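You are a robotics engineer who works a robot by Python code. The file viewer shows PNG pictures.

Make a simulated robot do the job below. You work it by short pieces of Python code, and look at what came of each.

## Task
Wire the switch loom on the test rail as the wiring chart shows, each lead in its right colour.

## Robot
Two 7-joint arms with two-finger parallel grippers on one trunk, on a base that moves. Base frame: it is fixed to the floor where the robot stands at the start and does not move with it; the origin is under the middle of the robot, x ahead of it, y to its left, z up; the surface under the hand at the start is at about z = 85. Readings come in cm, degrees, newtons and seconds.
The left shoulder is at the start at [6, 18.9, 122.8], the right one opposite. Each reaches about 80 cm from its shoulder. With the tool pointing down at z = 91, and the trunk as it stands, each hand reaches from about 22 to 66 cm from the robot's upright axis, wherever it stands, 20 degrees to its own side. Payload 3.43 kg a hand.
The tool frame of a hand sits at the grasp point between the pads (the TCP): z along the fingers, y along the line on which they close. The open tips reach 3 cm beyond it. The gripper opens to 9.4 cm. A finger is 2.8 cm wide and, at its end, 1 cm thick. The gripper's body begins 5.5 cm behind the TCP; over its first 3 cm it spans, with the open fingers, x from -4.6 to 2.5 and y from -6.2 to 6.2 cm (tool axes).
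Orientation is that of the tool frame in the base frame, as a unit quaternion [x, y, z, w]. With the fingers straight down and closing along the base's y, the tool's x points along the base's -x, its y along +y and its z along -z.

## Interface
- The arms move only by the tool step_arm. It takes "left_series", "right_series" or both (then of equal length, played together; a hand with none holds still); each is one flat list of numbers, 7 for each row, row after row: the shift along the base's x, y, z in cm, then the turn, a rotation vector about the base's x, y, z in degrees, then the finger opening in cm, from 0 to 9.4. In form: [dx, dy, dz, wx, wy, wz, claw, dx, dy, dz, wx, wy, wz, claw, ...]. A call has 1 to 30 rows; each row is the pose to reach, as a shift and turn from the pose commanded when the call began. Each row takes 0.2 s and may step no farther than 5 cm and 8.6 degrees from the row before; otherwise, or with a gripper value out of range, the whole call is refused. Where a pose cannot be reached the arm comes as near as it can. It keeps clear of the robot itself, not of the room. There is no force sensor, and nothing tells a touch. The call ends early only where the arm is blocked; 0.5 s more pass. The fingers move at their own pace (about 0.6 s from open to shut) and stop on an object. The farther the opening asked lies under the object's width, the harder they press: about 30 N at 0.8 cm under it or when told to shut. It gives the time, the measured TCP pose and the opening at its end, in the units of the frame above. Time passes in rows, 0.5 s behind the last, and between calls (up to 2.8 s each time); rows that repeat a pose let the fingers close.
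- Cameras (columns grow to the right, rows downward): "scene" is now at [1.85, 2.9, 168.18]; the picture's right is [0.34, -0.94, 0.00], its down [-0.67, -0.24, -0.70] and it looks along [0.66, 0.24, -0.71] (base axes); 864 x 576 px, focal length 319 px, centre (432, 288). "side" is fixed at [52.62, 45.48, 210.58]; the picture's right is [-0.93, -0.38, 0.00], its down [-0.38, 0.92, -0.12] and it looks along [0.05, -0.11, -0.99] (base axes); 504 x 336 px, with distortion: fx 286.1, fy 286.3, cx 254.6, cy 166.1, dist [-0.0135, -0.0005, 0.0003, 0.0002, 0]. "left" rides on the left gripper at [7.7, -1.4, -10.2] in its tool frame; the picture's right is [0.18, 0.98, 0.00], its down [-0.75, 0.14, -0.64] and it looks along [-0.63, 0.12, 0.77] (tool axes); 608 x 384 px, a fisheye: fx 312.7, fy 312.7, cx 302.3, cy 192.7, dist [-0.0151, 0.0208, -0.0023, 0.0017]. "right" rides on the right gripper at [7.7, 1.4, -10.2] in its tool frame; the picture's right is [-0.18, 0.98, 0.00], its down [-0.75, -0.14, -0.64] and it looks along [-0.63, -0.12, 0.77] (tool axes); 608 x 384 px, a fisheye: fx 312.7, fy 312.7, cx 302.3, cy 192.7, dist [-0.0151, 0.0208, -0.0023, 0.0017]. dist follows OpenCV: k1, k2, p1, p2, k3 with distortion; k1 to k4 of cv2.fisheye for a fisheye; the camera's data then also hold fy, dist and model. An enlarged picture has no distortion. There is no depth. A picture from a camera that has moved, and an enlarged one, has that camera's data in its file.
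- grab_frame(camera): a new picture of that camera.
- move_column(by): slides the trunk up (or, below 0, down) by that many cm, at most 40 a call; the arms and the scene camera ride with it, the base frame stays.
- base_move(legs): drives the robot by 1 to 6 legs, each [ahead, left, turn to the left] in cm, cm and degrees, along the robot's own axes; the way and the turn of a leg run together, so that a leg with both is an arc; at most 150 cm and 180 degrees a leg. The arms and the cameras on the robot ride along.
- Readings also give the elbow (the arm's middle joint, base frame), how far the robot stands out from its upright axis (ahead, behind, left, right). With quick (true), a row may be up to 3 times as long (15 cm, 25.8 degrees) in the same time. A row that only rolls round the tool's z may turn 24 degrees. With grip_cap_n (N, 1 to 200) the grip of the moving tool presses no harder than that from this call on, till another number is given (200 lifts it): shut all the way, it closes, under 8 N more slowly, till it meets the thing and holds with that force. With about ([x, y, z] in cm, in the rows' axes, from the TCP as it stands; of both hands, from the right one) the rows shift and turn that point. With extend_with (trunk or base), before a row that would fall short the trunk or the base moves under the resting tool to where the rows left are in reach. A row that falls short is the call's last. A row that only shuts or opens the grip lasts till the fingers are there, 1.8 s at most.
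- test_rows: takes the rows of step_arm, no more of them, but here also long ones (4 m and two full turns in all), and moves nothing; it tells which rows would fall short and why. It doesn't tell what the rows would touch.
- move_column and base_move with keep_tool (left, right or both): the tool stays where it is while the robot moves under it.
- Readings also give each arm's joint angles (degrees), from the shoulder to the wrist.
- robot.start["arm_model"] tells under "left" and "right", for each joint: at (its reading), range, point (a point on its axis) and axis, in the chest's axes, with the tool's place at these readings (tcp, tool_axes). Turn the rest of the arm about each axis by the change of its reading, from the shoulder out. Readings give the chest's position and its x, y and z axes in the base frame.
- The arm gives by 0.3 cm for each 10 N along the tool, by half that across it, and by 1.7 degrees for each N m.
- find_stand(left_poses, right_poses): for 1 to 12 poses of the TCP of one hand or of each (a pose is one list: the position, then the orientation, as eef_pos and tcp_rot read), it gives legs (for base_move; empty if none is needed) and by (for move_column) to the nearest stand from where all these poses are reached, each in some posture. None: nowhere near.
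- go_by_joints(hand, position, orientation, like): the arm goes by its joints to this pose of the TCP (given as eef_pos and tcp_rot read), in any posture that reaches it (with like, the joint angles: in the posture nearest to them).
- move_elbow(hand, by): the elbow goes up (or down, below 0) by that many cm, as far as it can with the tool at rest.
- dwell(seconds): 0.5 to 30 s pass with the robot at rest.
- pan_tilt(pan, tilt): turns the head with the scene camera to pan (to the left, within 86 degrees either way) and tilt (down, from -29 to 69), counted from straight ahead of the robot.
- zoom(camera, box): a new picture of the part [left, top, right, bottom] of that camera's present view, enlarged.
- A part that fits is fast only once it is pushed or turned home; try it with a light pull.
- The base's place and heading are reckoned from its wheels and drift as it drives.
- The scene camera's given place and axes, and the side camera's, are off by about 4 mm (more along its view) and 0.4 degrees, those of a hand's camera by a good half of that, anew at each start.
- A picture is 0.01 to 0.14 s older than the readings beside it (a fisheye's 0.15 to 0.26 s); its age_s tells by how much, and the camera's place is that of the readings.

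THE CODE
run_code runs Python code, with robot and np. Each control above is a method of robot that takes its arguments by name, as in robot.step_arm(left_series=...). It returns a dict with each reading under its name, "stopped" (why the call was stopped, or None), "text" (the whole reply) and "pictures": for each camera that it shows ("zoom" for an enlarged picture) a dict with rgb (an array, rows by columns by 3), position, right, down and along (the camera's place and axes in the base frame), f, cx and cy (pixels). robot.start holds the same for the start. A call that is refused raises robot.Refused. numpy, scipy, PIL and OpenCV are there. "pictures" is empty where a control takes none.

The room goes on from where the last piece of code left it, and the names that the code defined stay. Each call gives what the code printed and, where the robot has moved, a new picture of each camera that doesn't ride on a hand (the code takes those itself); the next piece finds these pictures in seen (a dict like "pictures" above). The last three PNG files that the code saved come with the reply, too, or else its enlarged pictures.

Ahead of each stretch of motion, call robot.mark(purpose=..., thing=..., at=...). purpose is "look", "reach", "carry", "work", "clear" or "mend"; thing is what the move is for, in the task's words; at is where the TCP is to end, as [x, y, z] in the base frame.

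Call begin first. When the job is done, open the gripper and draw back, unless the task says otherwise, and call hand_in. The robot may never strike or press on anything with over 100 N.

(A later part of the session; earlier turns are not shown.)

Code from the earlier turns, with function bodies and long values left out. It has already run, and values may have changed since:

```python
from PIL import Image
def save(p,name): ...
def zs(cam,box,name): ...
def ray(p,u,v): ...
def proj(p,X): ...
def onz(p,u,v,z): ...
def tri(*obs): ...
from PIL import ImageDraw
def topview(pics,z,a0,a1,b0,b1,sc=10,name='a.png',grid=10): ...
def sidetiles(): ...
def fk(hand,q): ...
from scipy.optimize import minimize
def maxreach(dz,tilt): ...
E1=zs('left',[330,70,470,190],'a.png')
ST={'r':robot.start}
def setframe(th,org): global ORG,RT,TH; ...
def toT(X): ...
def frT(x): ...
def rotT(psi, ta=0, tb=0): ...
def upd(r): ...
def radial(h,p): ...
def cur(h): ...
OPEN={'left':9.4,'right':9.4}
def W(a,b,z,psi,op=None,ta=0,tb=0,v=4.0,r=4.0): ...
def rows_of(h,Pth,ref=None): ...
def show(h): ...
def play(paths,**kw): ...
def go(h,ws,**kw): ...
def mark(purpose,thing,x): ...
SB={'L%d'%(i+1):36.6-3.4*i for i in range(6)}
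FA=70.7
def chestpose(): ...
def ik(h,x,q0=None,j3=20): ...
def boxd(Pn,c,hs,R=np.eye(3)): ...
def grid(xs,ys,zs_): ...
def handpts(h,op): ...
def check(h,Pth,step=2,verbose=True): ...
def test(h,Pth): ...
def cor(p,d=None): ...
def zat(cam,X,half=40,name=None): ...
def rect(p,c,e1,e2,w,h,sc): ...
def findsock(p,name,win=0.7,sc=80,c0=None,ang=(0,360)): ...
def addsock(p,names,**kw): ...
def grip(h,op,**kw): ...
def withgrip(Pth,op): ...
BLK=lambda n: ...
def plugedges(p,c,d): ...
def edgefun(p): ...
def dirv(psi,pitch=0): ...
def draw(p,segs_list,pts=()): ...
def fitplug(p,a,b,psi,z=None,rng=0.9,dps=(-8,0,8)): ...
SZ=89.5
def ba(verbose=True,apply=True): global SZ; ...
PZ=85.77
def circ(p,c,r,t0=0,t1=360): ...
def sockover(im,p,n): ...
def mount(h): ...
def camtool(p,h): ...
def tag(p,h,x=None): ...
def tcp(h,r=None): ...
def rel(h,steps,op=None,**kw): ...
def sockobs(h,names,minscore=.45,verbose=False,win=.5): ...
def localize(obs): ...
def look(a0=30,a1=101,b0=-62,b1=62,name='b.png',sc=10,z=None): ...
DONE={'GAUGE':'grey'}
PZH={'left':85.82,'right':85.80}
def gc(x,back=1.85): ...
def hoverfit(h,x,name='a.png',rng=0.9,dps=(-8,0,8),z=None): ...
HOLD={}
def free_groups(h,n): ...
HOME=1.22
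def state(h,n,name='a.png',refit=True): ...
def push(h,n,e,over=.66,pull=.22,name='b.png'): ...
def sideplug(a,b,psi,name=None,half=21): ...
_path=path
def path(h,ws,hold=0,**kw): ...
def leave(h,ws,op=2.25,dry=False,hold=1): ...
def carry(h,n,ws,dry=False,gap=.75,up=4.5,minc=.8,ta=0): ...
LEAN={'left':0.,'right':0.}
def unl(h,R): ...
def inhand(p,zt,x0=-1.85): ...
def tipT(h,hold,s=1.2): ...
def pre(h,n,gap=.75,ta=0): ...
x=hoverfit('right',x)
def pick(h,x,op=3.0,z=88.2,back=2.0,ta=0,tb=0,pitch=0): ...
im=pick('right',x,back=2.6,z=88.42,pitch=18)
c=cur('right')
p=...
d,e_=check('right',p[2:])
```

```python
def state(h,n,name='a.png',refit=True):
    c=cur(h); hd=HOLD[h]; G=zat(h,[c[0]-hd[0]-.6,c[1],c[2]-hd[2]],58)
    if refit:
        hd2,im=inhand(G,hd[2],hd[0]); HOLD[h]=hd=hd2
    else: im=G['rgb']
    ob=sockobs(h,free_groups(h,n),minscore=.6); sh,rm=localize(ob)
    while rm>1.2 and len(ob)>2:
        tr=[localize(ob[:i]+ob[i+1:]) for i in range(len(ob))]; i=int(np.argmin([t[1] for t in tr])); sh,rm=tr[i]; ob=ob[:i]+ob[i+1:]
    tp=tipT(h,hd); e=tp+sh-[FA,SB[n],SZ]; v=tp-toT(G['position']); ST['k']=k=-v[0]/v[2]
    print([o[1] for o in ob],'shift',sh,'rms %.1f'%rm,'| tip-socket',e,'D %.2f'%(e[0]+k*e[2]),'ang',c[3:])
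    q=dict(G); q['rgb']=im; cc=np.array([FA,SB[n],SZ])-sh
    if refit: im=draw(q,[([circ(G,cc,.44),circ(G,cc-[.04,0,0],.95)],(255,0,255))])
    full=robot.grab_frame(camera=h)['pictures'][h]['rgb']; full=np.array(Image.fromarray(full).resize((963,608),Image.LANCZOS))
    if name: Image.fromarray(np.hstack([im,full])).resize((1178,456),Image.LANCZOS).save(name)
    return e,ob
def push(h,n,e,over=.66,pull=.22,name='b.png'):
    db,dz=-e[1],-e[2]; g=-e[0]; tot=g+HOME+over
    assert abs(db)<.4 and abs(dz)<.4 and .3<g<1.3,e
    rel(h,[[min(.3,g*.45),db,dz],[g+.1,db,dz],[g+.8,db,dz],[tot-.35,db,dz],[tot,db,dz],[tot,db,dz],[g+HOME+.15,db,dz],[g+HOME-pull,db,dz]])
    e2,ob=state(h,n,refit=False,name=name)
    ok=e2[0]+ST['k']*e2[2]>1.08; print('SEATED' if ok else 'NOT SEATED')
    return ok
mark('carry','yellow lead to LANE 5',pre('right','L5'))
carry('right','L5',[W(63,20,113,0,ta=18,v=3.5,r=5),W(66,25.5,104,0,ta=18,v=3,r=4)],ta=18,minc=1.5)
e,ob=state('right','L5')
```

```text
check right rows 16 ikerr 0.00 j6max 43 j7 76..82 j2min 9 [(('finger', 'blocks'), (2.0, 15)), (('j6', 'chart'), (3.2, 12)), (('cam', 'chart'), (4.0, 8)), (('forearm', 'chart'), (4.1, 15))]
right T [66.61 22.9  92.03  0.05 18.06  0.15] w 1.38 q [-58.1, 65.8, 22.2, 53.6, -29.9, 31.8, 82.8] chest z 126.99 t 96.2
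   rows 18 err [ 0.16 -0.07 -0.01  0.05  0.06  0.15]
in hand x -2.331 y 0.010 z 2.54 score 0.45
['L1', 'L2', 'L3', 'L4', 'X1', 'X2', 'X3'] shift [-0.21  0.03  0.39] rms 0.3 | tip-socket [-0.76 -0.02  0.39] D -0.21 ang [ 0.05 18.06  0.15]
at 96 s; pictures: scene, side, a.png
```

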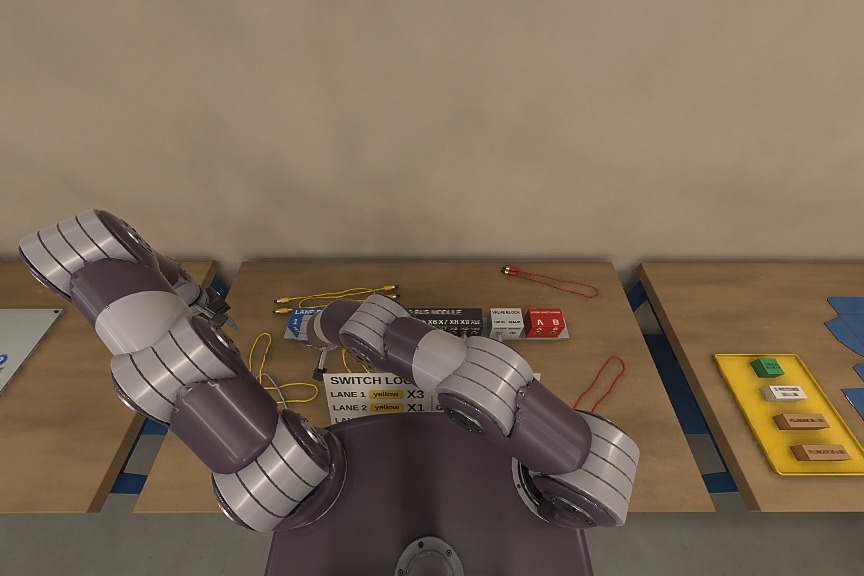

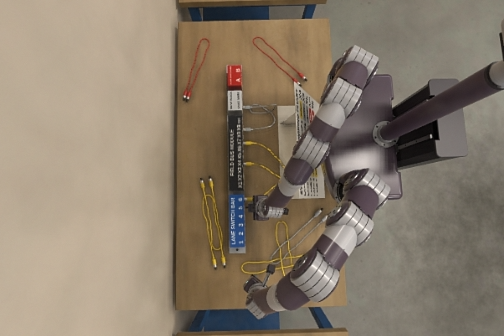

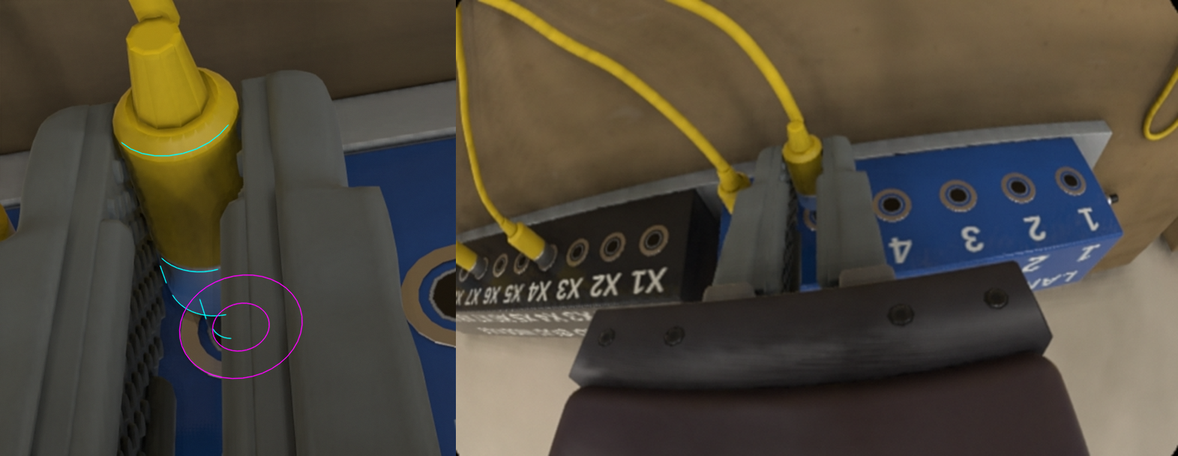

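```python
def path(h,ws,hold=0,**kw):
    p=_path(h,ws,**kw)
    if hold and len(p)>1:
        d=p[-1]-p[-2]; p=np.vstack([p[:-1],p[-2]+.72*d,p[-2]+.94*d,p[-1]])
    return p
upd(robot.dwell(seconds=0.5))
e,ob=state('right','L5')
mark('work','yellow plug into LANE 5',pre('right','L5',-1.2))
if push('right','L5',e): DONE['L5']='yellow'
```

```text
in hand x -2.336 y 0.019 z 2.54 score 0.46
['L1', 'L2', 'L3', 'L4', 'X1', 'X2', 'X3'] shift [-0.13  0.05 -0.07] rms 0.4 | tip-socket [-0.69 -0.   -0.05] D -0.76 ang [ 0.08 18.06  0.15]
right T [68.21 22.94 92.19  0.14 17.88  0.3 ] w 1.38 q [-56.4, 67.9, 20.1, 51.6, -27.9, 33.0, 79.0] chest z 126.99 t 98.5
['L1', 'L2', 'L3', 'L4', 'X1', 'X2', 'X3'] shift [-0.    0.01 -0.03] rms 0.3 | tip-socket [1.04 0.03 0.12] D 1.21 ang [ 0.14 17.88  0.3 ]
SEATED
at 98 s; pictures: scene, side, a.png, b.png
```

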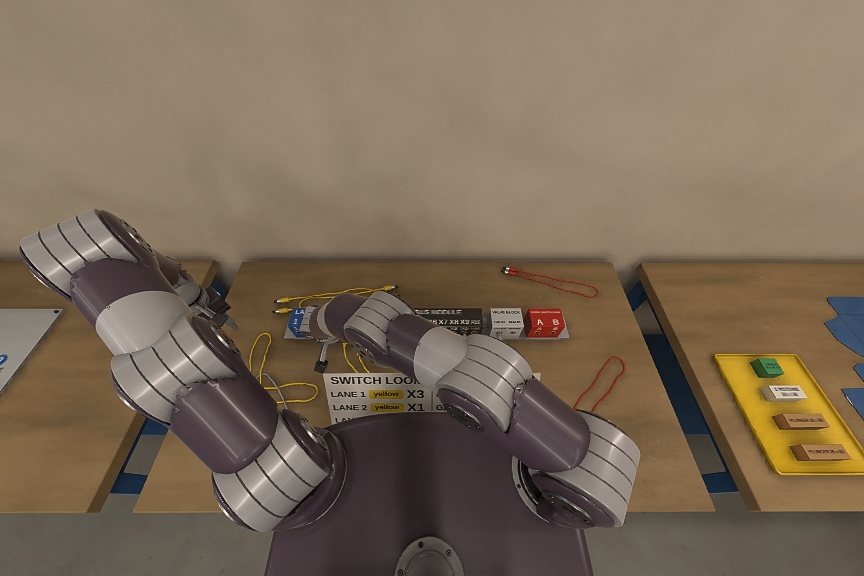

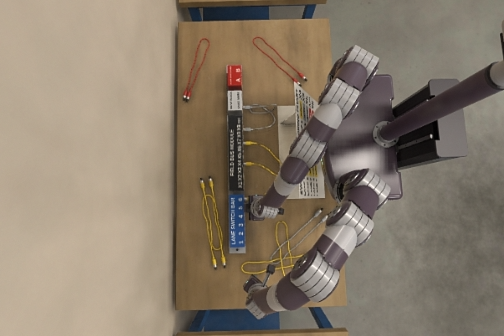

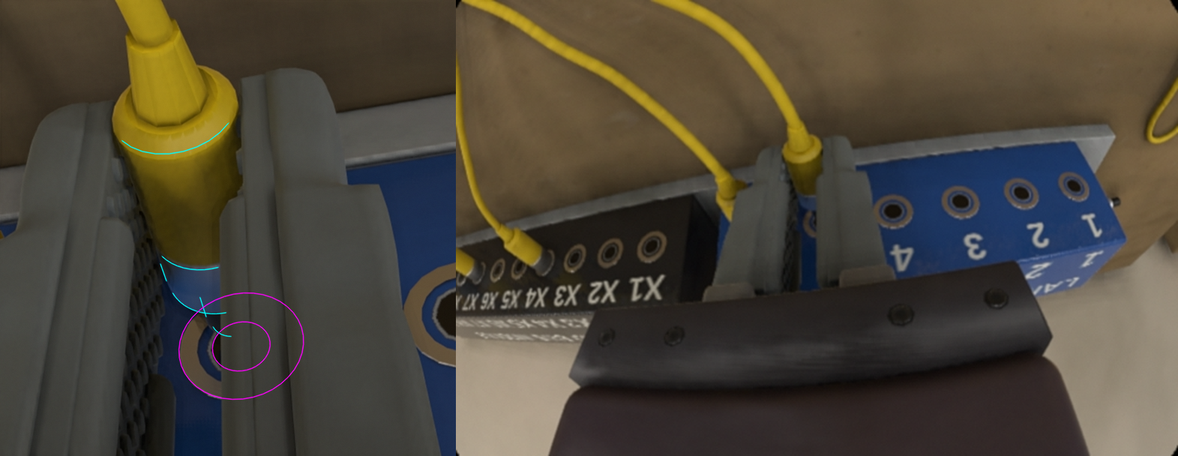

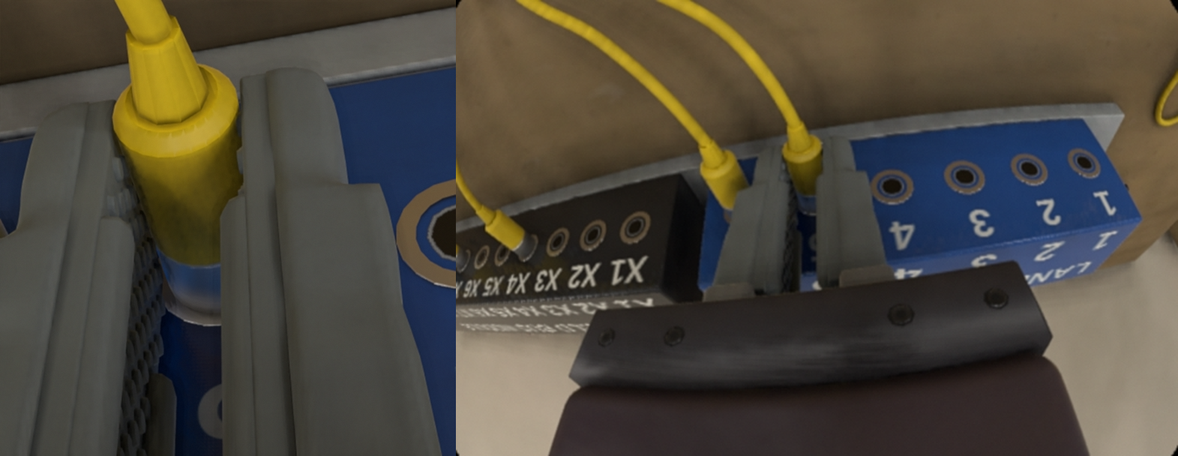

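```python
PZH['right']=85.70; LEAN['right']=0.
save(robot.grab_frame(camera='left')['pictures']['left'],'a.png')
Q1=zat('left',[58,45.5,85.3],40,'b.png')
Image.fromarray(np.hstack([Q1['rgb'],E1['rgb']])).save('b.png')
Q2=zs('scene',[235,350,325,410],'c.png')
```

```text
at 98 s; pictures: a.png, b.png, c.png
```

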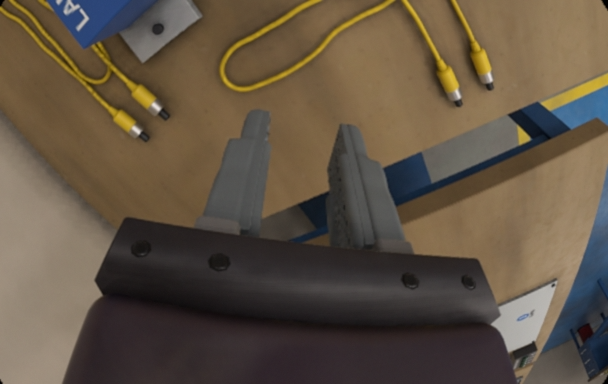

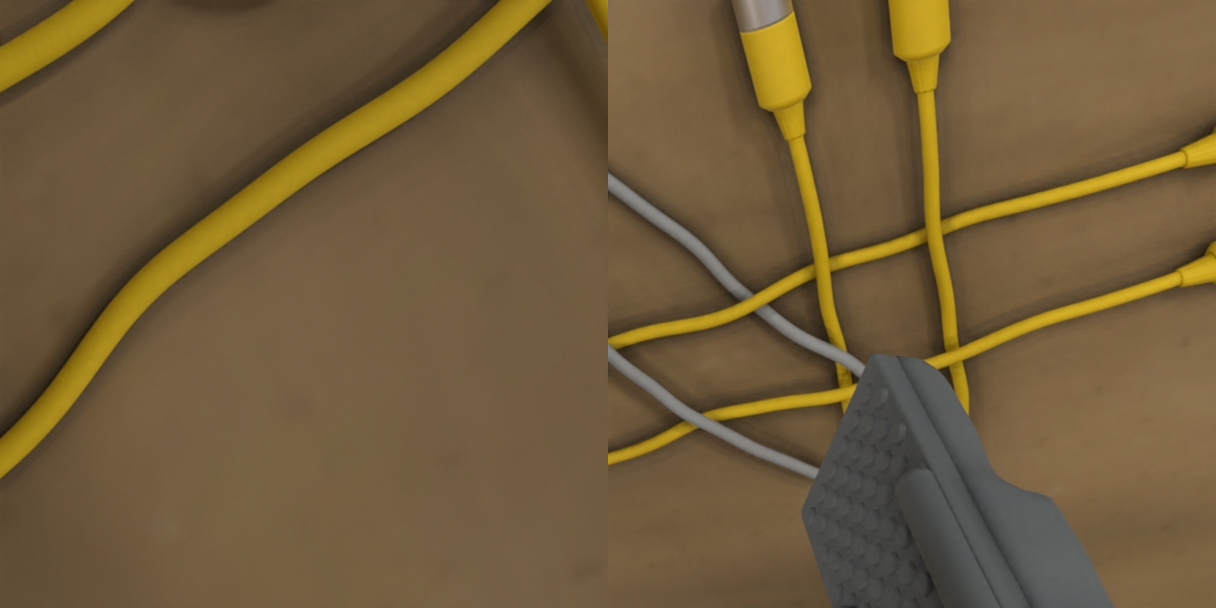

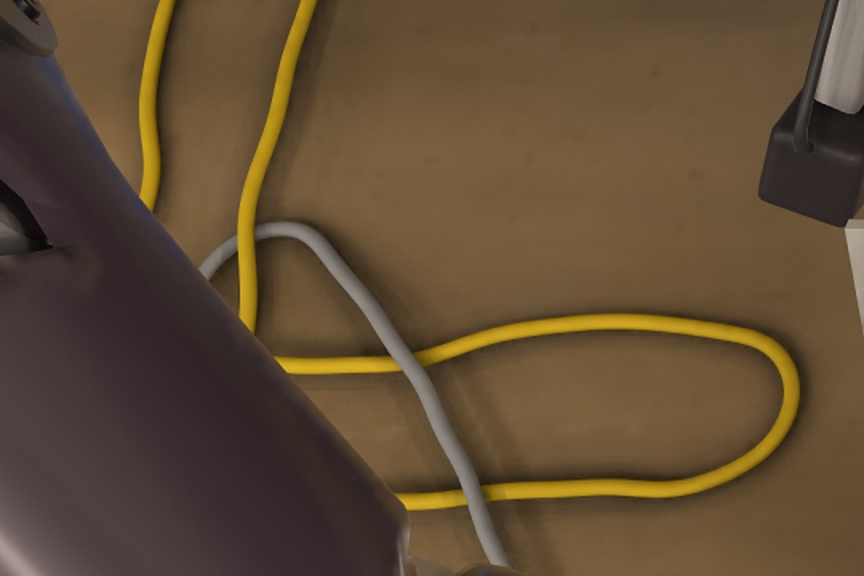

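```python
def leave(h,ws,op=2.25,dry=False,hold=1,quiet=False):
    c=cur(h); first=np.r_[c,op]
    p=path(h,[W(c[0]-.1,c[1],c[2]+5.5,c[3],op=op,ta=c[4],tb=c[5],v=2.5,r=2.5)]+ws,op0=op,hold=hold); p=np.vstack([first,p])
    if quiet: return p
    d,e=check(h,p[3:])
    if dry: return p
    assert d>0.8 and e<0.3,(d,e)
    return play({h:p})
for g,psis in (([46.4,-33.2],(134,128,124)),([43.7,-35.8],(135,120))):
  for psi in psis:
    p=leave('right',[W(68,10,104,15,op=3.2,r=8),W(62,-32,103,psi*.6,r=8),W(g[0]+1,g[1]-1,100,psi*.95),W(*g,94.5,psi,v=2.5),W(*g,88.2,psi,v=2.5)],quiet=True,hold=0)
    print(psi,g,len(p),radial('right',g)[:2]); test('right',p)
```

```text
134 [46.4, -33.2] 29 (np.float64(-47.27040884446984), np.float64(18.594088402679265))
every row is in reach
128 [46.4, -33.2] 28 (np.float64(-47.27040884446984), np.float64(18.594088402679265))
every row is in reach
124 [46.4, -33.2] 28 (np.float64(-47.27040884446984), np.float64(18.594088402679265))
every row is in reach
135 [43.7, -35.8] 29 (np.float64(-58.61912166154937), np.float64(19.044258643557985))
every row is in reach
120 [43.7, -35.8] 28 (np.float64(-58.61912166154937), np.float64(19.044258643557985))
every row is in reach
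at 98 s; pictures: scene, side
```

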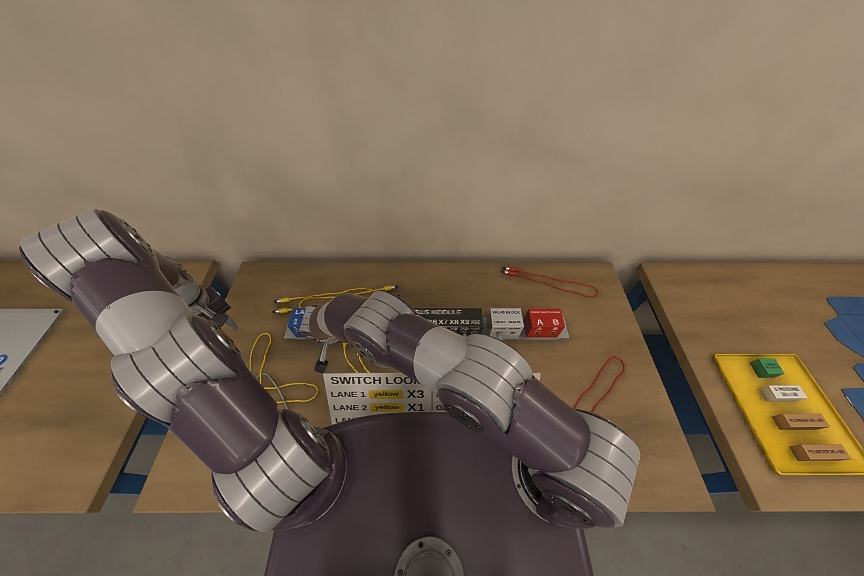

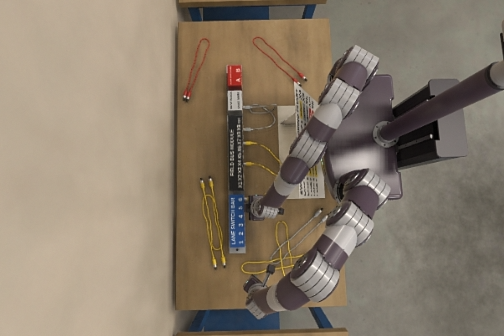

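```python
PSI={'left':50.,'right':0.}
_cur=cur
def cur(h):
    c=_cur(h); c[3]=PSI[h]+(c[3]-PSI[h]+180)%360-180; return c
def play(paths,**kw):
    n=max(len(p) for p in paths.values())
    paths={h:np.vstack([p]+[p[-1:]]*(n-len(p))) for h,p in paths.items()}
    k=int(np.ceil(n/30)); m=int(np.ceil(n/k)); refs={h:cur(h) for h in paths}
    for i in range(0,n,m):
        r=upd(robot.step_arm(**{h+'_series':rows_of(h,p[i:i+m],refs[h]) for h,p in paths.items()},**kw))
        for h,p in paths.items(): refs[h]=p[i:i+m][-1][:6]; OPEN[h]=p[i:i+m][-1][6]; PSI[h]=refs[h][3]
        if r.get('stopped'): break
    for h,p in paths.items(): show(h); print('   rows',n,'err',cur(h)-p[-1][:6])
    assert not r.get('stopped'),r['text']
    return r
def reach_ok(h,p):
    Q=p if len(p)<=30 else p[np.linspace(0,len(p)-1,30).round().astype(int)]
    t=robot.test_rows(**{h+'_series':rows_of(h,Q)})['text']; assert 'every row' in t,t
x=[42.2,-34.3,135]; g=gc(x,2)
p=leave('right',[W(68,10,104,15,op=3.2,r=8),W(62,-32,103,80,r=8),W(g[0]+1.5,g[1]-1,100,126),W(*g,94.5,132,v=2.5)],dry=True); reach_ok('right',p)
mark('reach','red lead at the front right, first plug',[*g,88.2])
play({'right':p})
x=hoverfit('right',x)
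look(30,101,-58,62,sc=10,name='b.png');
```

```text
check right rows 25 ikerr 0.01 j6max 34 j7 -172..72 j2min -2 [(('finger', 'blocks'), (2.3, 0)), (('cam', 'chart'), (4.2, 2)), (('body', 'chart'), (5.9, 12)), (('bump', 'chart'), (6.4, 16))]
right T [ 43.63 -35.84  94.4  131.89   0.19  -0.13] w 3.14 q [58.4, -3.1, 81.8, 101.5, -16.7, -0.3, -173.4] chest z 126.34 t 104.9
   rows 28 err [ 0.02 -0.13 -0.1  -0.11  0.19 -0.13]
plug front [ 42.04 -34.5  133.36] score 0.65
at 105 s; pictures: scene, side, a.png, b.png
```

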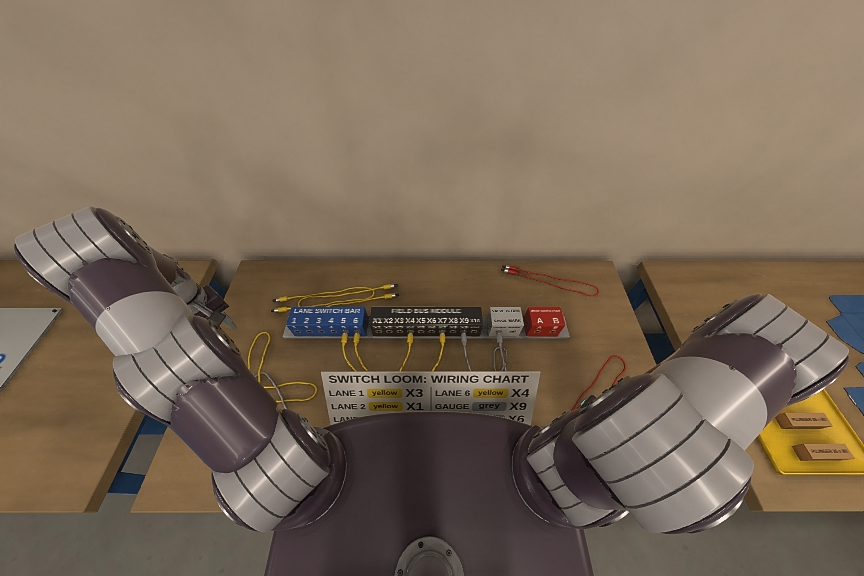

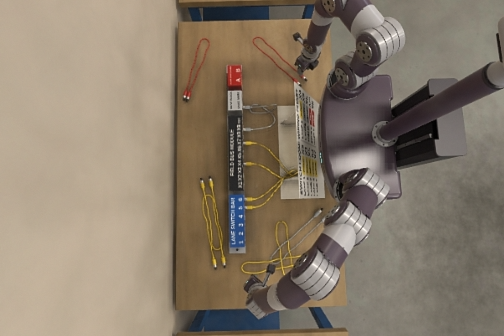

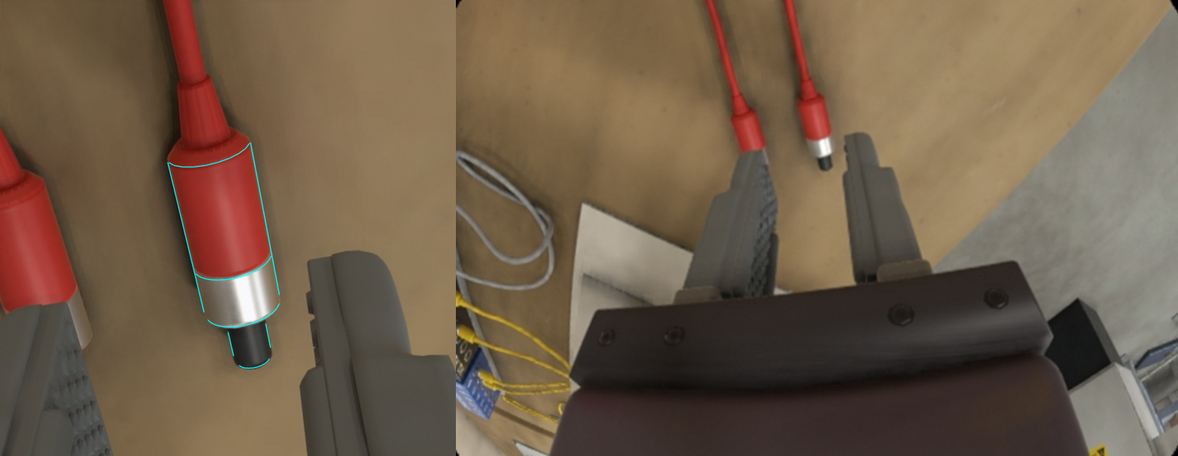

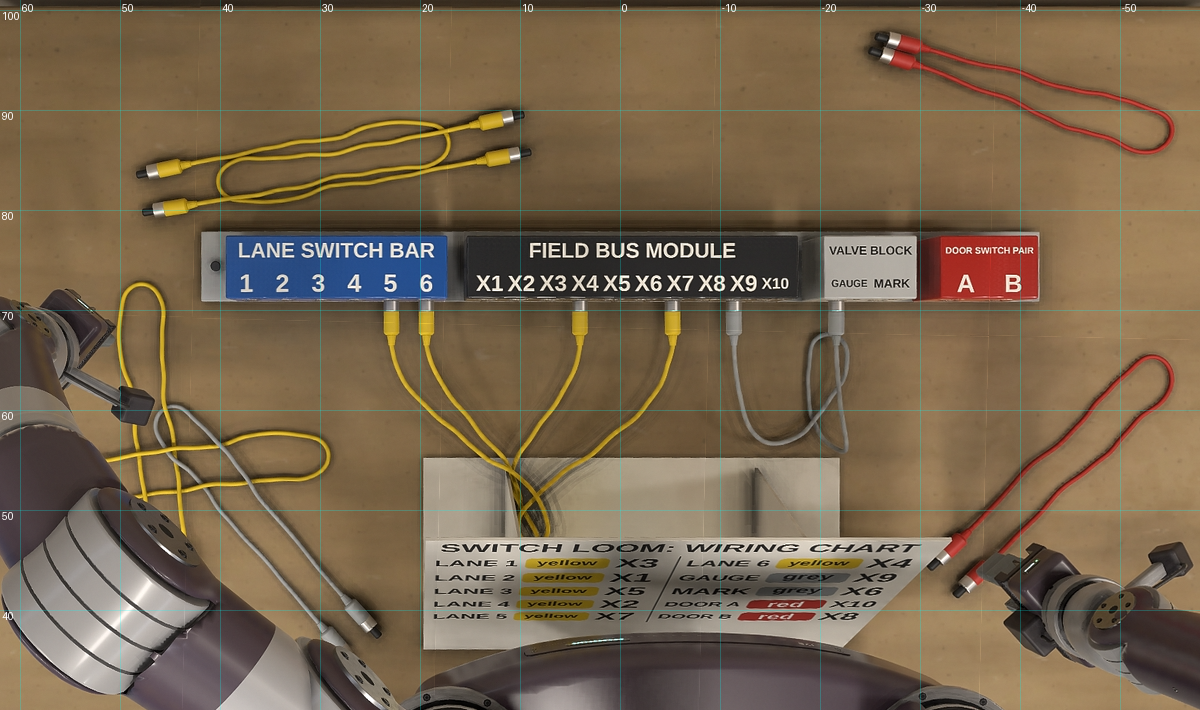

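```python
def carry(h,n,ws,dry=False,gap=.75,up=4.5,minc=.8,ta=0):
    t=pre(h,n,gap,ta)
    p=path(h,ws+[W(t[0]-.6,t[1],t[2]+up,0,v=3.5,r=2.5,ta=ta),W(*t,0,v=1.6,ta=ta)],hold=1)
    d,e=check(h,p[2:]); reach_ok(h,p)
    if dry: return p
    assert d>minc,(d,e)
    return play({h:p})
mark('reach','red lead, first plug',[*gc(x,2),88.2])
im=pick('right',x,op=2.8)
c=cur('right')
mark('carry','red lead to DOOR A',pre('right','A'))
carry('right','A',[W(c[0]+1,c[1]-.5,96,c[3]-4,v=2.5,r=3),W(56,-36,100,70,v=3,r=6),W(64,-32,99,10,v=3,r=3)])
e,ob=state('right','A')
```

```text
right T [ 43.48 -35.91  88.25 133.18  -0.15   0.68] w 1.37 q [59.2, 4.6, 96.3, 80.5, -18.7, -0.7, -173.6] chest z 126.34 t 107.3
   rows 8 err [ 0.06  0.05  0.05 -0.18 -0.15  0.68]
in hand x -2.161 y -0.018 z 2.49 score 0.38
check right rows 22 ikerr 0.01 j6max 10 j7 -172..-19 j2min 0 [(('finger', 'blocks'), (2.7, 20)), (('body', 'blocks'), (4.4, 21)), (('bump', 'blocks'), (6.1, 21)), (('bump', 'chart'), (7.8, 6))]
right T [ 66.67 -31.52  91.94   0.25  -0.42   0.21] w 1.37 q [19.7, 34.4, 49.7, 82.3, 0.5, 14.1, -20.4] chest z 126.37 t 113.2
   rows 24 err [ 0.08 -0.11 -0.05  0.25 -0.42  0.21]
in hand x -2.153 y -0.013 z 2.49 score 0.43
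['X10', 'MARK'] shift [-0.17  0.19 -0.09] rms 0.1 | tip-socket [-0.86  0.11 -0.16] D -1.00 ang [ 0.25 -0.42  0.21]
at 113 s; pictures: scene, side, a.png
```

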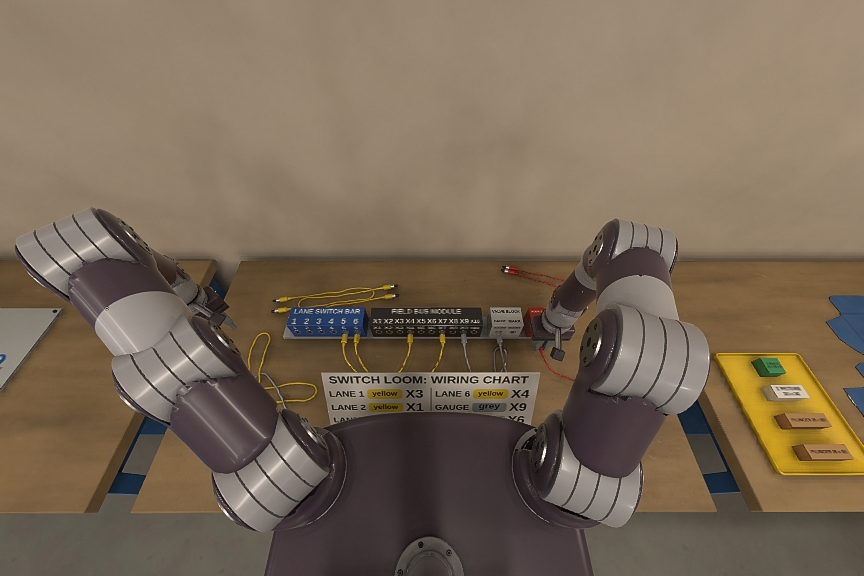

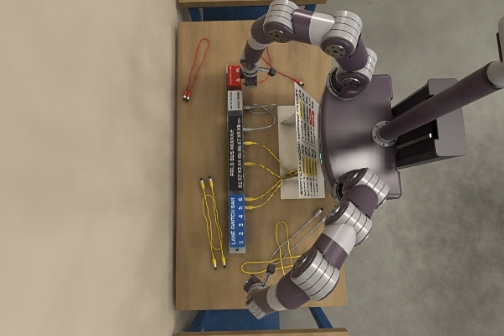

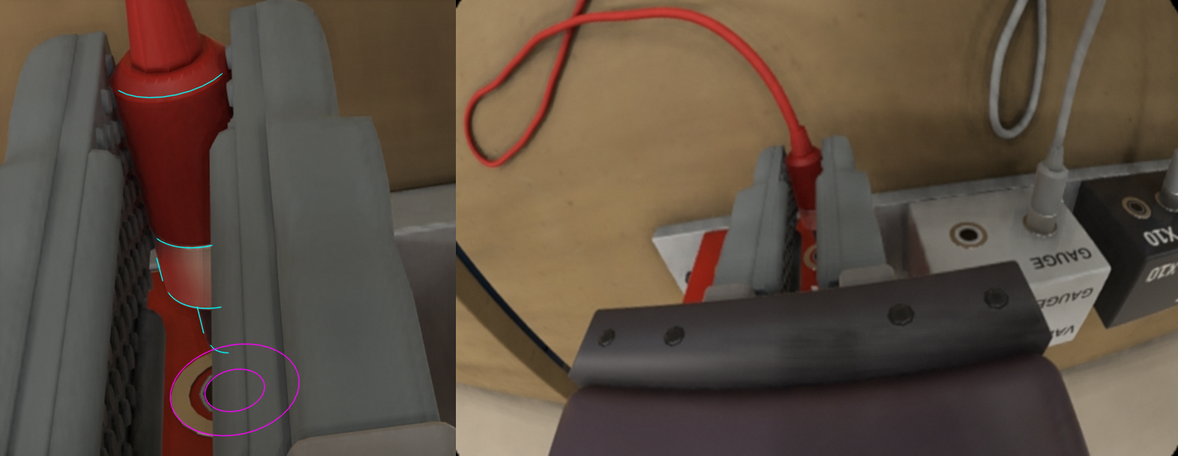

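```python
def halfring(G,n,h):
    sc=edgefun(G); m=0 if h=='left' else 180
    def ed(x):
        c=np.array([FA,SB[n]+x[0],SZ+x[1]])
        return [circ(G,c,.44,m-45,m+45)[::3],circ(G,c-[.03,0,0],.675,m-58,m+58)[::2],circ(G,c-[.03,0,0],.95,m-65,m+65)[::2]]
    f=lambda x,sig:-sc(ed(x),sig)
    c=sorted([(f([i,j],3),i,j) for i in np.arange(-.3,.31,.04) for j in np.arange(-.4,.41,.05)])[0]; x=np.array(c[1:])
    for sig in(2.5,1.3):
        s=minimize(f,x,args=(sig,),method='Nelder-Mead',options=dict(initial_simplex=np.vstack([x,x+np.eye(2)*.01*sig]),xatol=.002,fatol=1e-4)); x=s.x
    return proj(cor(G),frT(np.array([FA,SB[n]+x[0],SZ+x[1]]))),x,-s.fun
def state(h,n,name='a.png',refit=True):
    c=cur(h); hd=HOLD[h]; G=zat(h,[c[0]-hd[0]-.3,c[1],c[2]-hd[2]],58)
    if refit:
        hd2,im=inhand(G,hd[2],hd[0]); HOLD[h]=hd=hd2
    else: im=G['rgb']
    ob=sockobs(h,free_groups(h,n),minscore=.6); sh,rm=localize(ob)
    while rm>1.2 and len(ob)>2:
        tr=[localize(ob[:i]+ob[i+1:]) for i in range(len(ob))]; i=int(np.argmin([t[1] for t in tr])); sh,rm=tr[i]; ob=ob[:i]+ob[i+1:]
    if refit:
        uv,xx,s_=halfring(G,n,h); pred=np.array([-sh[1],-sh[2]-sh[0]/.95]); print('half ring',xx,'score %.2f'%s_,'from the others',pred)
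        if len(ob)<3 and s_>.35: sh,rm=localize(ob+[(G,n,uv)])
    tp=tipT(h,hd); e=tp+sh-[FA,SB[n],SZ]; v=tp-toT(G['position']); ST['k']=k=-v[0]/v[2]
    print([o[1] for o in ob],'shift',sh,'rms %.1f'%rm,'| tip-socket',e,'D %.2f'%(e[0]+k*e[2]),'ang',c[3:])
    q=dict(G); q['rgb']=im; cc=np.array([FA,SB[n],SZ])-sh
    if refit: im=draw(q,[([circ(G,cc,.44),circ(G,cc-[.04,0,0],.95)],(255,0,255))])
    full=robot.grab_frame(camera=h)['pictures'][h]['rgb']; full=np.array(Image.fromarray(full).resize((963,608),Image.LANCZOS))
    if name: Image.fromarray(np.hstack([im,full])).resize((1178,456),Image.LANCZOS).save(name)
    return e,ob
e,ob=state('right','A')
mark('work','red plug into DOOR A',pre('right','A',-1.2))
if push('right','A',e,name='a.png'): DONE['A']='red'
look(30,80,-62,0,sc=12,name='b.png');
```

```text
in hand x -2.154 y -0.011 z 2.49 score 0.44
half ring [-0.15  0.3 ] score 0.87 from the others [-0.19  0.26]
['X10', 'MARK'] shift [-0.2   0.18 -0.08] rms 0.7 | tip-socket [-0.89  0.1  -0.15] D -1.02 ang [ 0.25 -0.42  0.21]
right T [ 68.54 -31.44  92.     0.36  -0.46   0.22] w 1.37 q [18.8, 36.7, 47.4, 79.1, 0.4, 17.2, -19.5] chest z 126.36 t 115.1
['X10', 'MARK', 'B'] shift [ 0.03 -0.   -0.01] rms 0.0 | tip-socket [ 1.21  0.   -0.02] D 1.20 ang [ 0.37 -0.45  0.22]
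SEATED
at 115 s; pictures: scene, side, a.png, b.png
```

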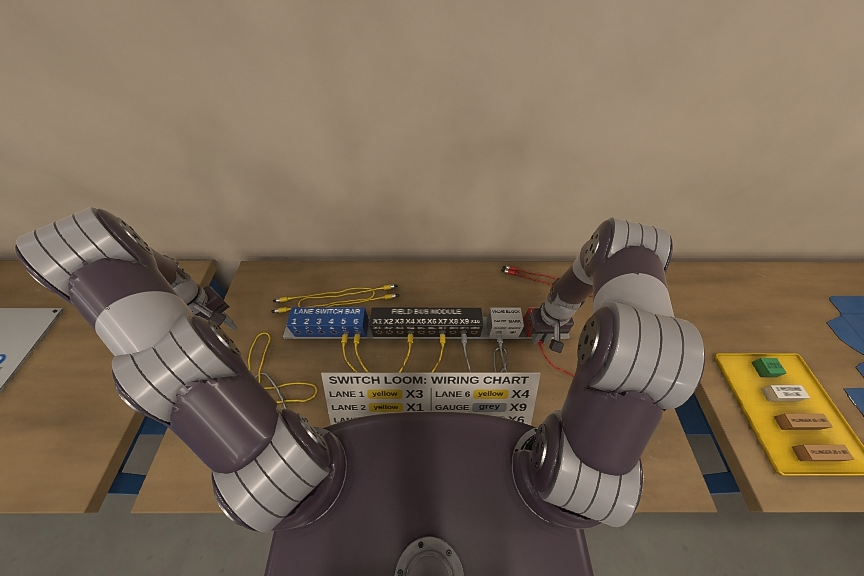

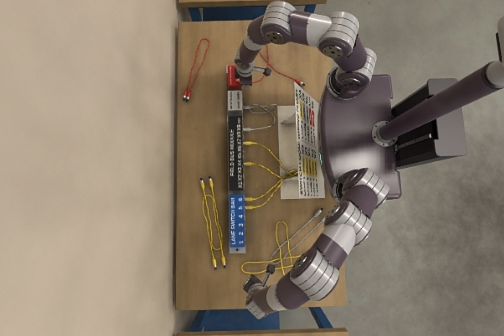

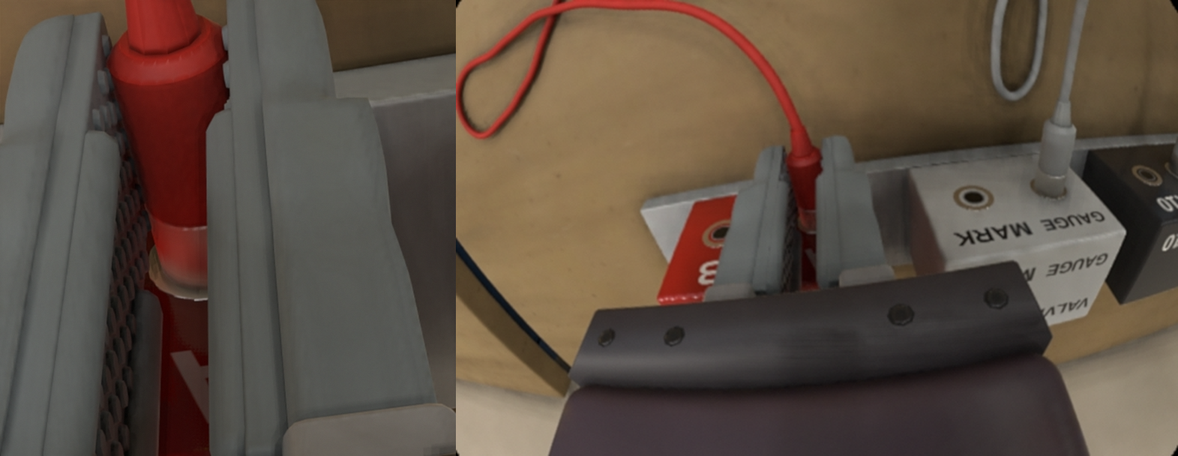

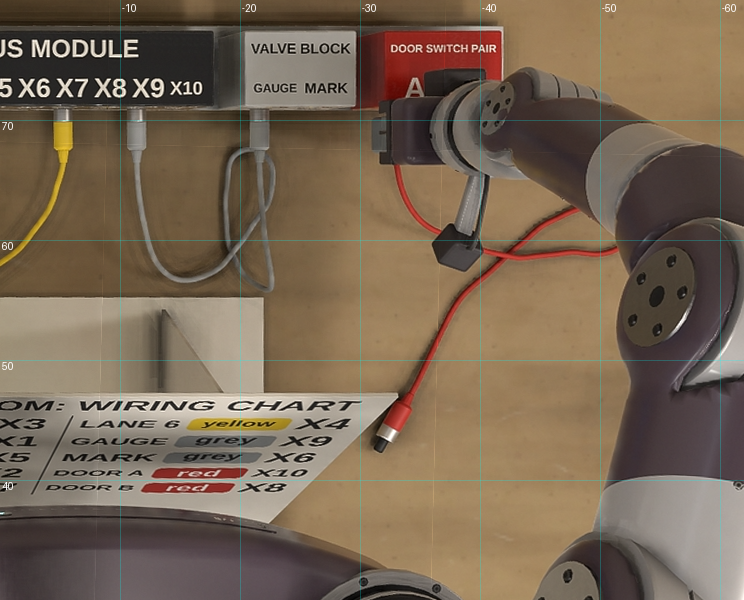

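```python
x=[43.5,-32.2,156]; g=gc(x,2)
ws=[W(58,-35,102,70,op=3.2,r=6),W(g[0]+1.5,g[1]-1,100,146),W(*g,94.5,x[2],v=2.5)]
p=leave('right',ws+[W(*g,88.2,x[2])],dry=True,hold=0); test('right',p)
reach_ok('right',p)
p=leave('right',ws,dry=True)
mark('reach','red lead, second plug',[*g,88.2])
play({'right':p})
x=hoverfit('right',x)
```

```text
check right rows 23 ikerr 0.99 j6max 15 j7 -172..-26 j2min -6 [(('finger', 'blocks'), (1.9, 0)), (('body', 'chart'), (4.8, 20)), (('j6', 'chart'), (5.9, 20)), (('bump', 'chart'), (6.2, 14))]
right hand would fall short: row 25, 26 (row 25: joint 3, 7 at its end (1 is at the shoulder); short by 1.3 cm and 1.0 degrees; another posture of the arm reaches the last pose; with extend_with the robot looks for a place from which the rows are in reach)
Traceback (most recent call last):
  File "code60", line 5, in <module>
    reach_ok('right',p)
    ~~~~~~~~^^^^^^^^^^^
  File "code57", line 19, in reach_ok
    t=robot.test_rows(**{h+'_series':rows_of(h,Q)})['text']; assert 'every row' in t,t
                                                                    ^^^^^^^^^^^^^^^^
AssertionError: right hand would fall short: row 25, 26 (row 25: joint 3, 7 at its end (1 is at the shoulder); short by 1.3 cm and 1.0 degrees; another posture of the arm reaches the last pose; with extend_with the robot looks for a place from which the rows are in reach)
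at 115 s; pictures: scene, side
```

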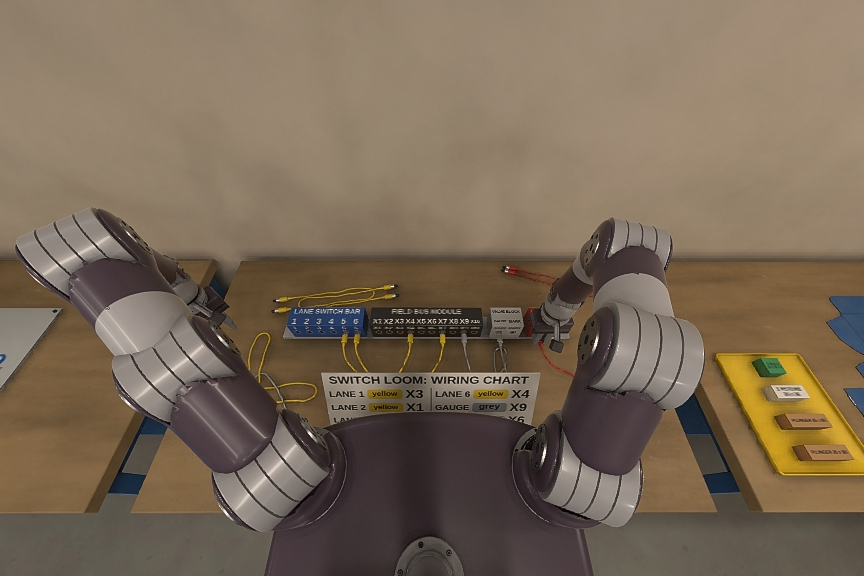

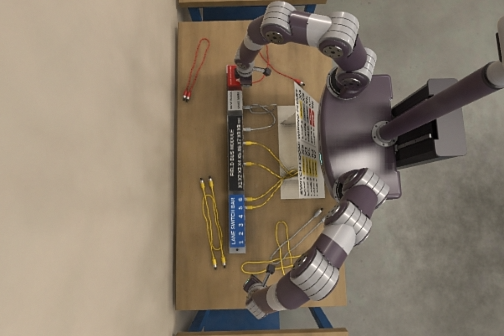

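```python
for th_ in (3,4,6):
    la=dict(ta=th_*np.cos(np.radians(x[2])),tb=th_*np.sin(np.radians(x[2]))); g=gc(x,2.15)
    ws=[W(58,-35,102,70,op=3.2,r=6),W(g[0]+1.5,g[1]-1,100,146,**la),W(*gc(x,2.5),94.5,x[2],v=2.5,**la)]
    p=leave('right',ws+[W(*g,88.0,x[2]+3,**la)],quiet=True,hold=0)
    t=robot.test_rows(right_series=rows_of('right',p))['text']; print(th_,t)
    if 'every row' in t: break
else: raise SystemExit
p=leave('right',ws,dry=True)
mark('reach','red lead, second plug',[*g,88.2])
play({'right':p})
x=hoverfit('right',x)
```

```text
3 every row is in reach
check right rows 23 ikerr 0.01 j6max 15 j7 -129..-1 j2min 9 [(('finger', 'blocks'), (1.9, 0)), (('body', 'chart'), (5.1, 22)), (('bump', 'chart'), (6.3, 14)), (('wrist', 'chart'), (7.1, 22))]
right T [ 45.67 -33.22  94.57 155.62  -2.91   1.43] w 3.16 q [47.3, 0.4, 79.1, 102.2, -43.3, 1.7, -159.5] chest z 126.75 t 121.0
   rows 26 err [-0.13 -0.    0.08 -0.38 -0.17  0.2 ]
plug front [ 42.61 -33.14 157.37] score 0.17
at 121 s; pictures: scene, side, a.png
```

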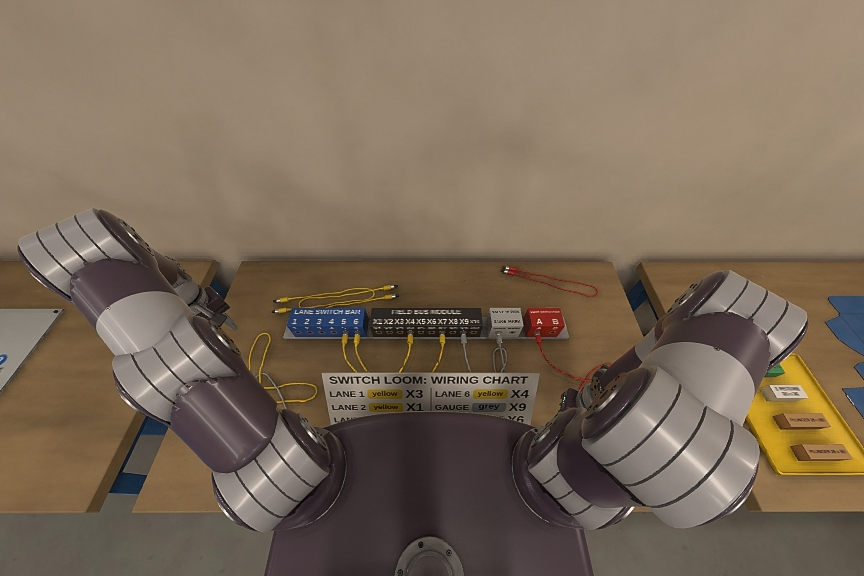

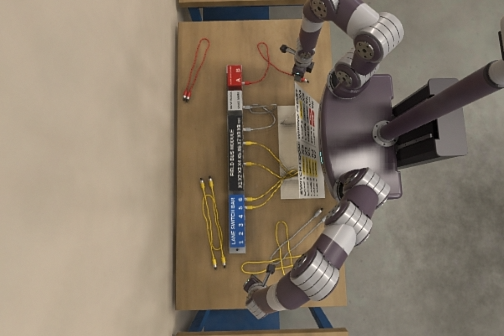

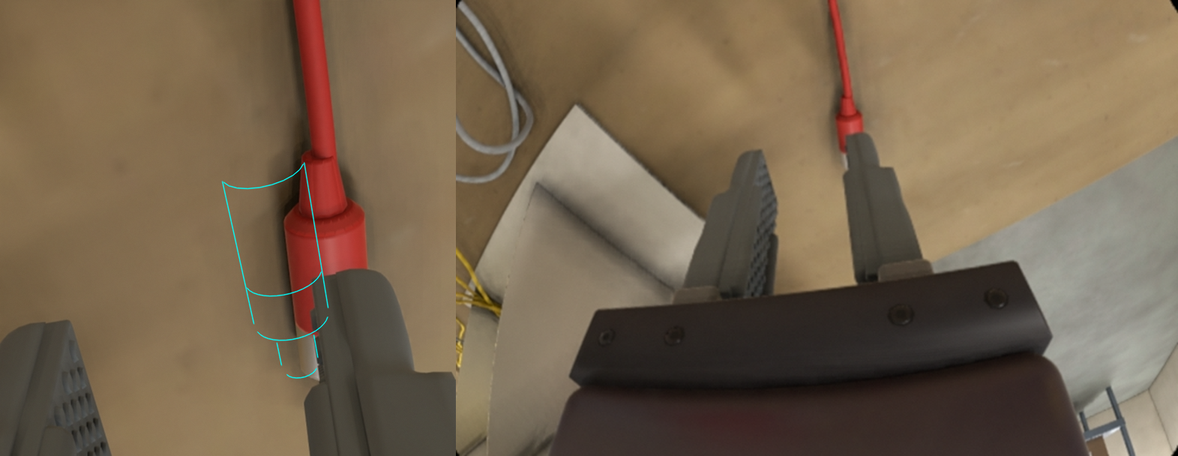

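```python
V=zat('right',[43,-33,PZ],60)
def rectgrid(p,c,w,h,sc=80,z=None):
    im=Image.fromarray(rect(p,[c[0],c[1],PZ if z is None else z],[0,-1,0],[-1,0,0],w,h,sc)); d=ImageDraw.Draw(im,'RGBA')
    for a in np.arange(np.ceil(c[0]-h/2),c[0]+h/2): y=(c[0]+h/2-a)*sc; d.line([0,y,w*sc,y],fill=(0,255,255,50)); d.text((2,y),'%g'%a)
    for b in np.arange(np.ceil(c[1]-w/2),c[1]+w/2): xx=(c[1]+w/2-b)*sc; d.line([xx,0,xx,h*sc],fill=(0,255,255,50)); d.text((xx+2,2),'%g'%b)
    return np.array(im)
xx,im=fitplug(V,41.3,-33.2,153,rng=.6,dps=(-6,-3,0,3,6))
Image.fromarray(np.hstack([rectgrid(V,[43.5,-33.5],8,7.6),im])).save('a.png')
look(30,80,-62,0,sc=12,name='b.png');
```

```text
plug front [ 41.61 -33.55 153.8 ] score 0.32
at 121 s; pictures: a.png, b.png
```

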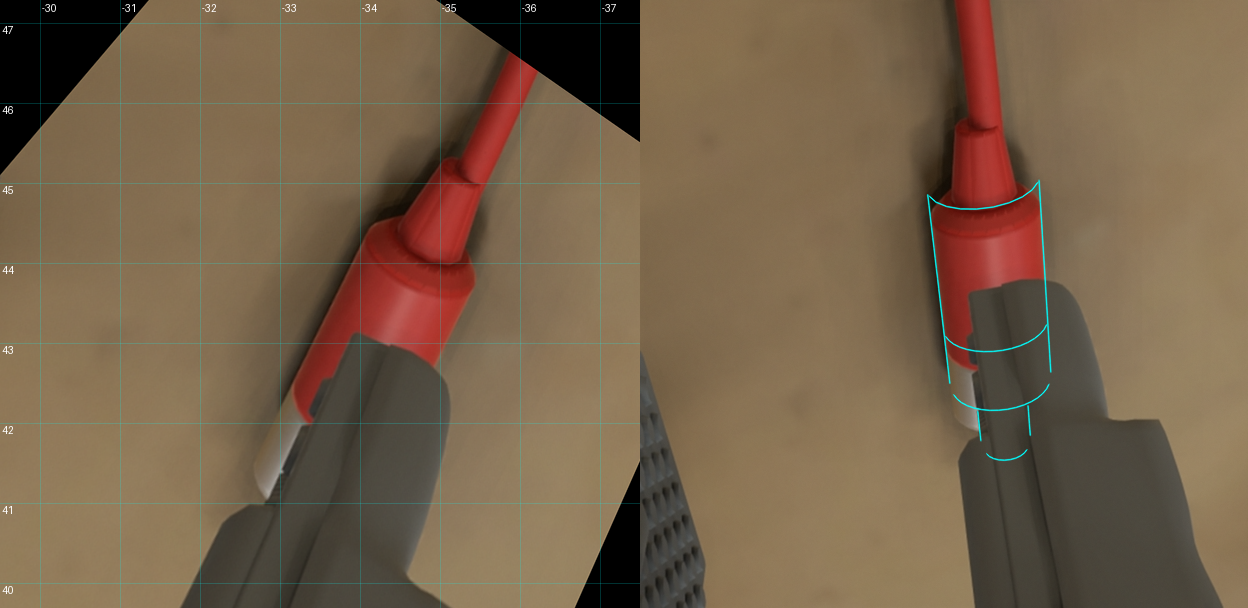

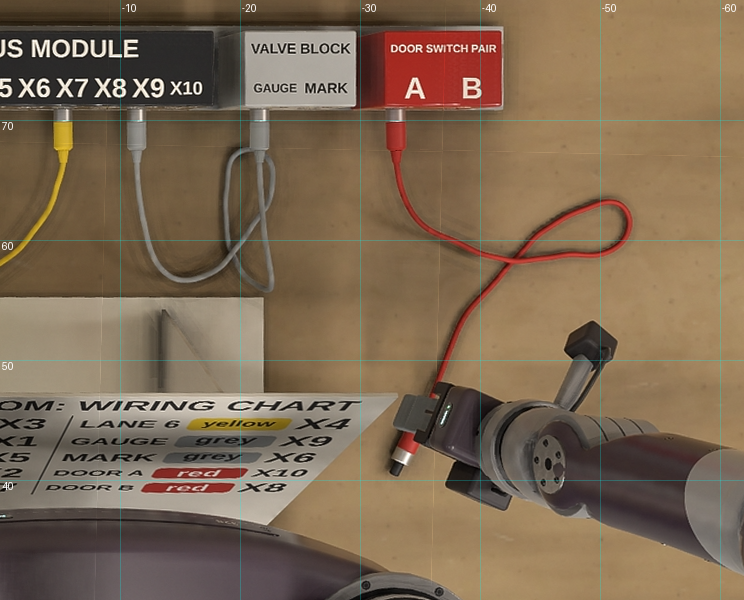

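```python
x=np.array([41.2,-33.35,154.])
for th_ in (3,4,5,6,8):
    la=dict(ta=th_*np.cos(np.radians(x[2])),tb=th_*np.sin(np.radians(x[2]))); bk=2.0+2.5*np.sin(np.radians(th_)); g=gc(x,bk)
    p=path('right',[W(*gc(x,bk+.2),91,x[2],**la),W(*g,88.0,x[2],**la)])
    t=robot.test_rows(right_series=rows_of('right',p))['text']; print(th_,t)
    if 'every row' in t: break
else: raise SystemExit
mark('reach','red lead, second plug',[*g,88.2])
im=pick('right',x,op=3.2,pitch=th_,back=bk,z=88.2+1.4*np.sin(np.radians(th_))); save({'rgb':im},'b.png')
assert -2.6<HOLD['right'][0]<-1.55
c=cur('right')
mark('carry','red lead to X10',pre('right','X10'))
carry('right','X10',[W(c[0]+1,c[1]-.5,96,c[3]-4,v=2.5,r=3,ta=c[4],tb=c[5]),W(57,-35,103,80,v=3,r=6),W(64,-19,101,12,v=3,r=4,ta=th_)],ta=th_)
e,ob=state('right','X10')
```

```text
3 every row is in reach
right T [ 43.07 -34.26  88.25 154.25  -2.84   1.41] w 1.39 q [55.5, 3.4, 96.1, 83.0, -79.5, 1.5, -130.2] chest z 126.01 t 125.1
   rows 8 err [-0.05  0.02 -0.02  0.25 -0.14  0.1 ]
in hand x -2.487 y -0.000 z 2.56 score 0.44
check right rows 25 ikerr 0.02 j6max 7 j7 -120..155 j2min 10 [(('cam', 'chart'), (0.3, 16)), (('finger', 'blocks'), (2.9, 24)), (('cam', 'gus2'), (3.8, 24)), (('body', 'chart'), (4.2, 14))]
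Traceback (most recent call last):
  File "code63", line 14, in <module>
    carry('right','X10',[W(c[0]+1,c[1]-.5,96,c[3]-4,v=2.5,r=3,ta=c[4],tb=c[5]),W(57,-35,103,80,v=3,r=6),W(64,-19,101,12,v=3,r=4,ta=th_)],ta=th_)
    ~~~~~^^^^^^^^^^^^^^^^^^^^^^^^^^^^^^^^^^^^^^^^^^^^^^^^^^^^^^^^^^^^^^^^^^^^^^^^^^^^^^^^^^^^^^^^^^^^^^^^^^^^^^^^^^^^^^^^^^^^^^^^^^^^^^^^^^^^^^^
  File "code58", line 7, in carry
    assert d>minc,(d,e)
           ^^^^^^
AssertionError: (0.3, np.float64(0.01575721256757479))
at 125 s; pictures: scene, side, b.png
```

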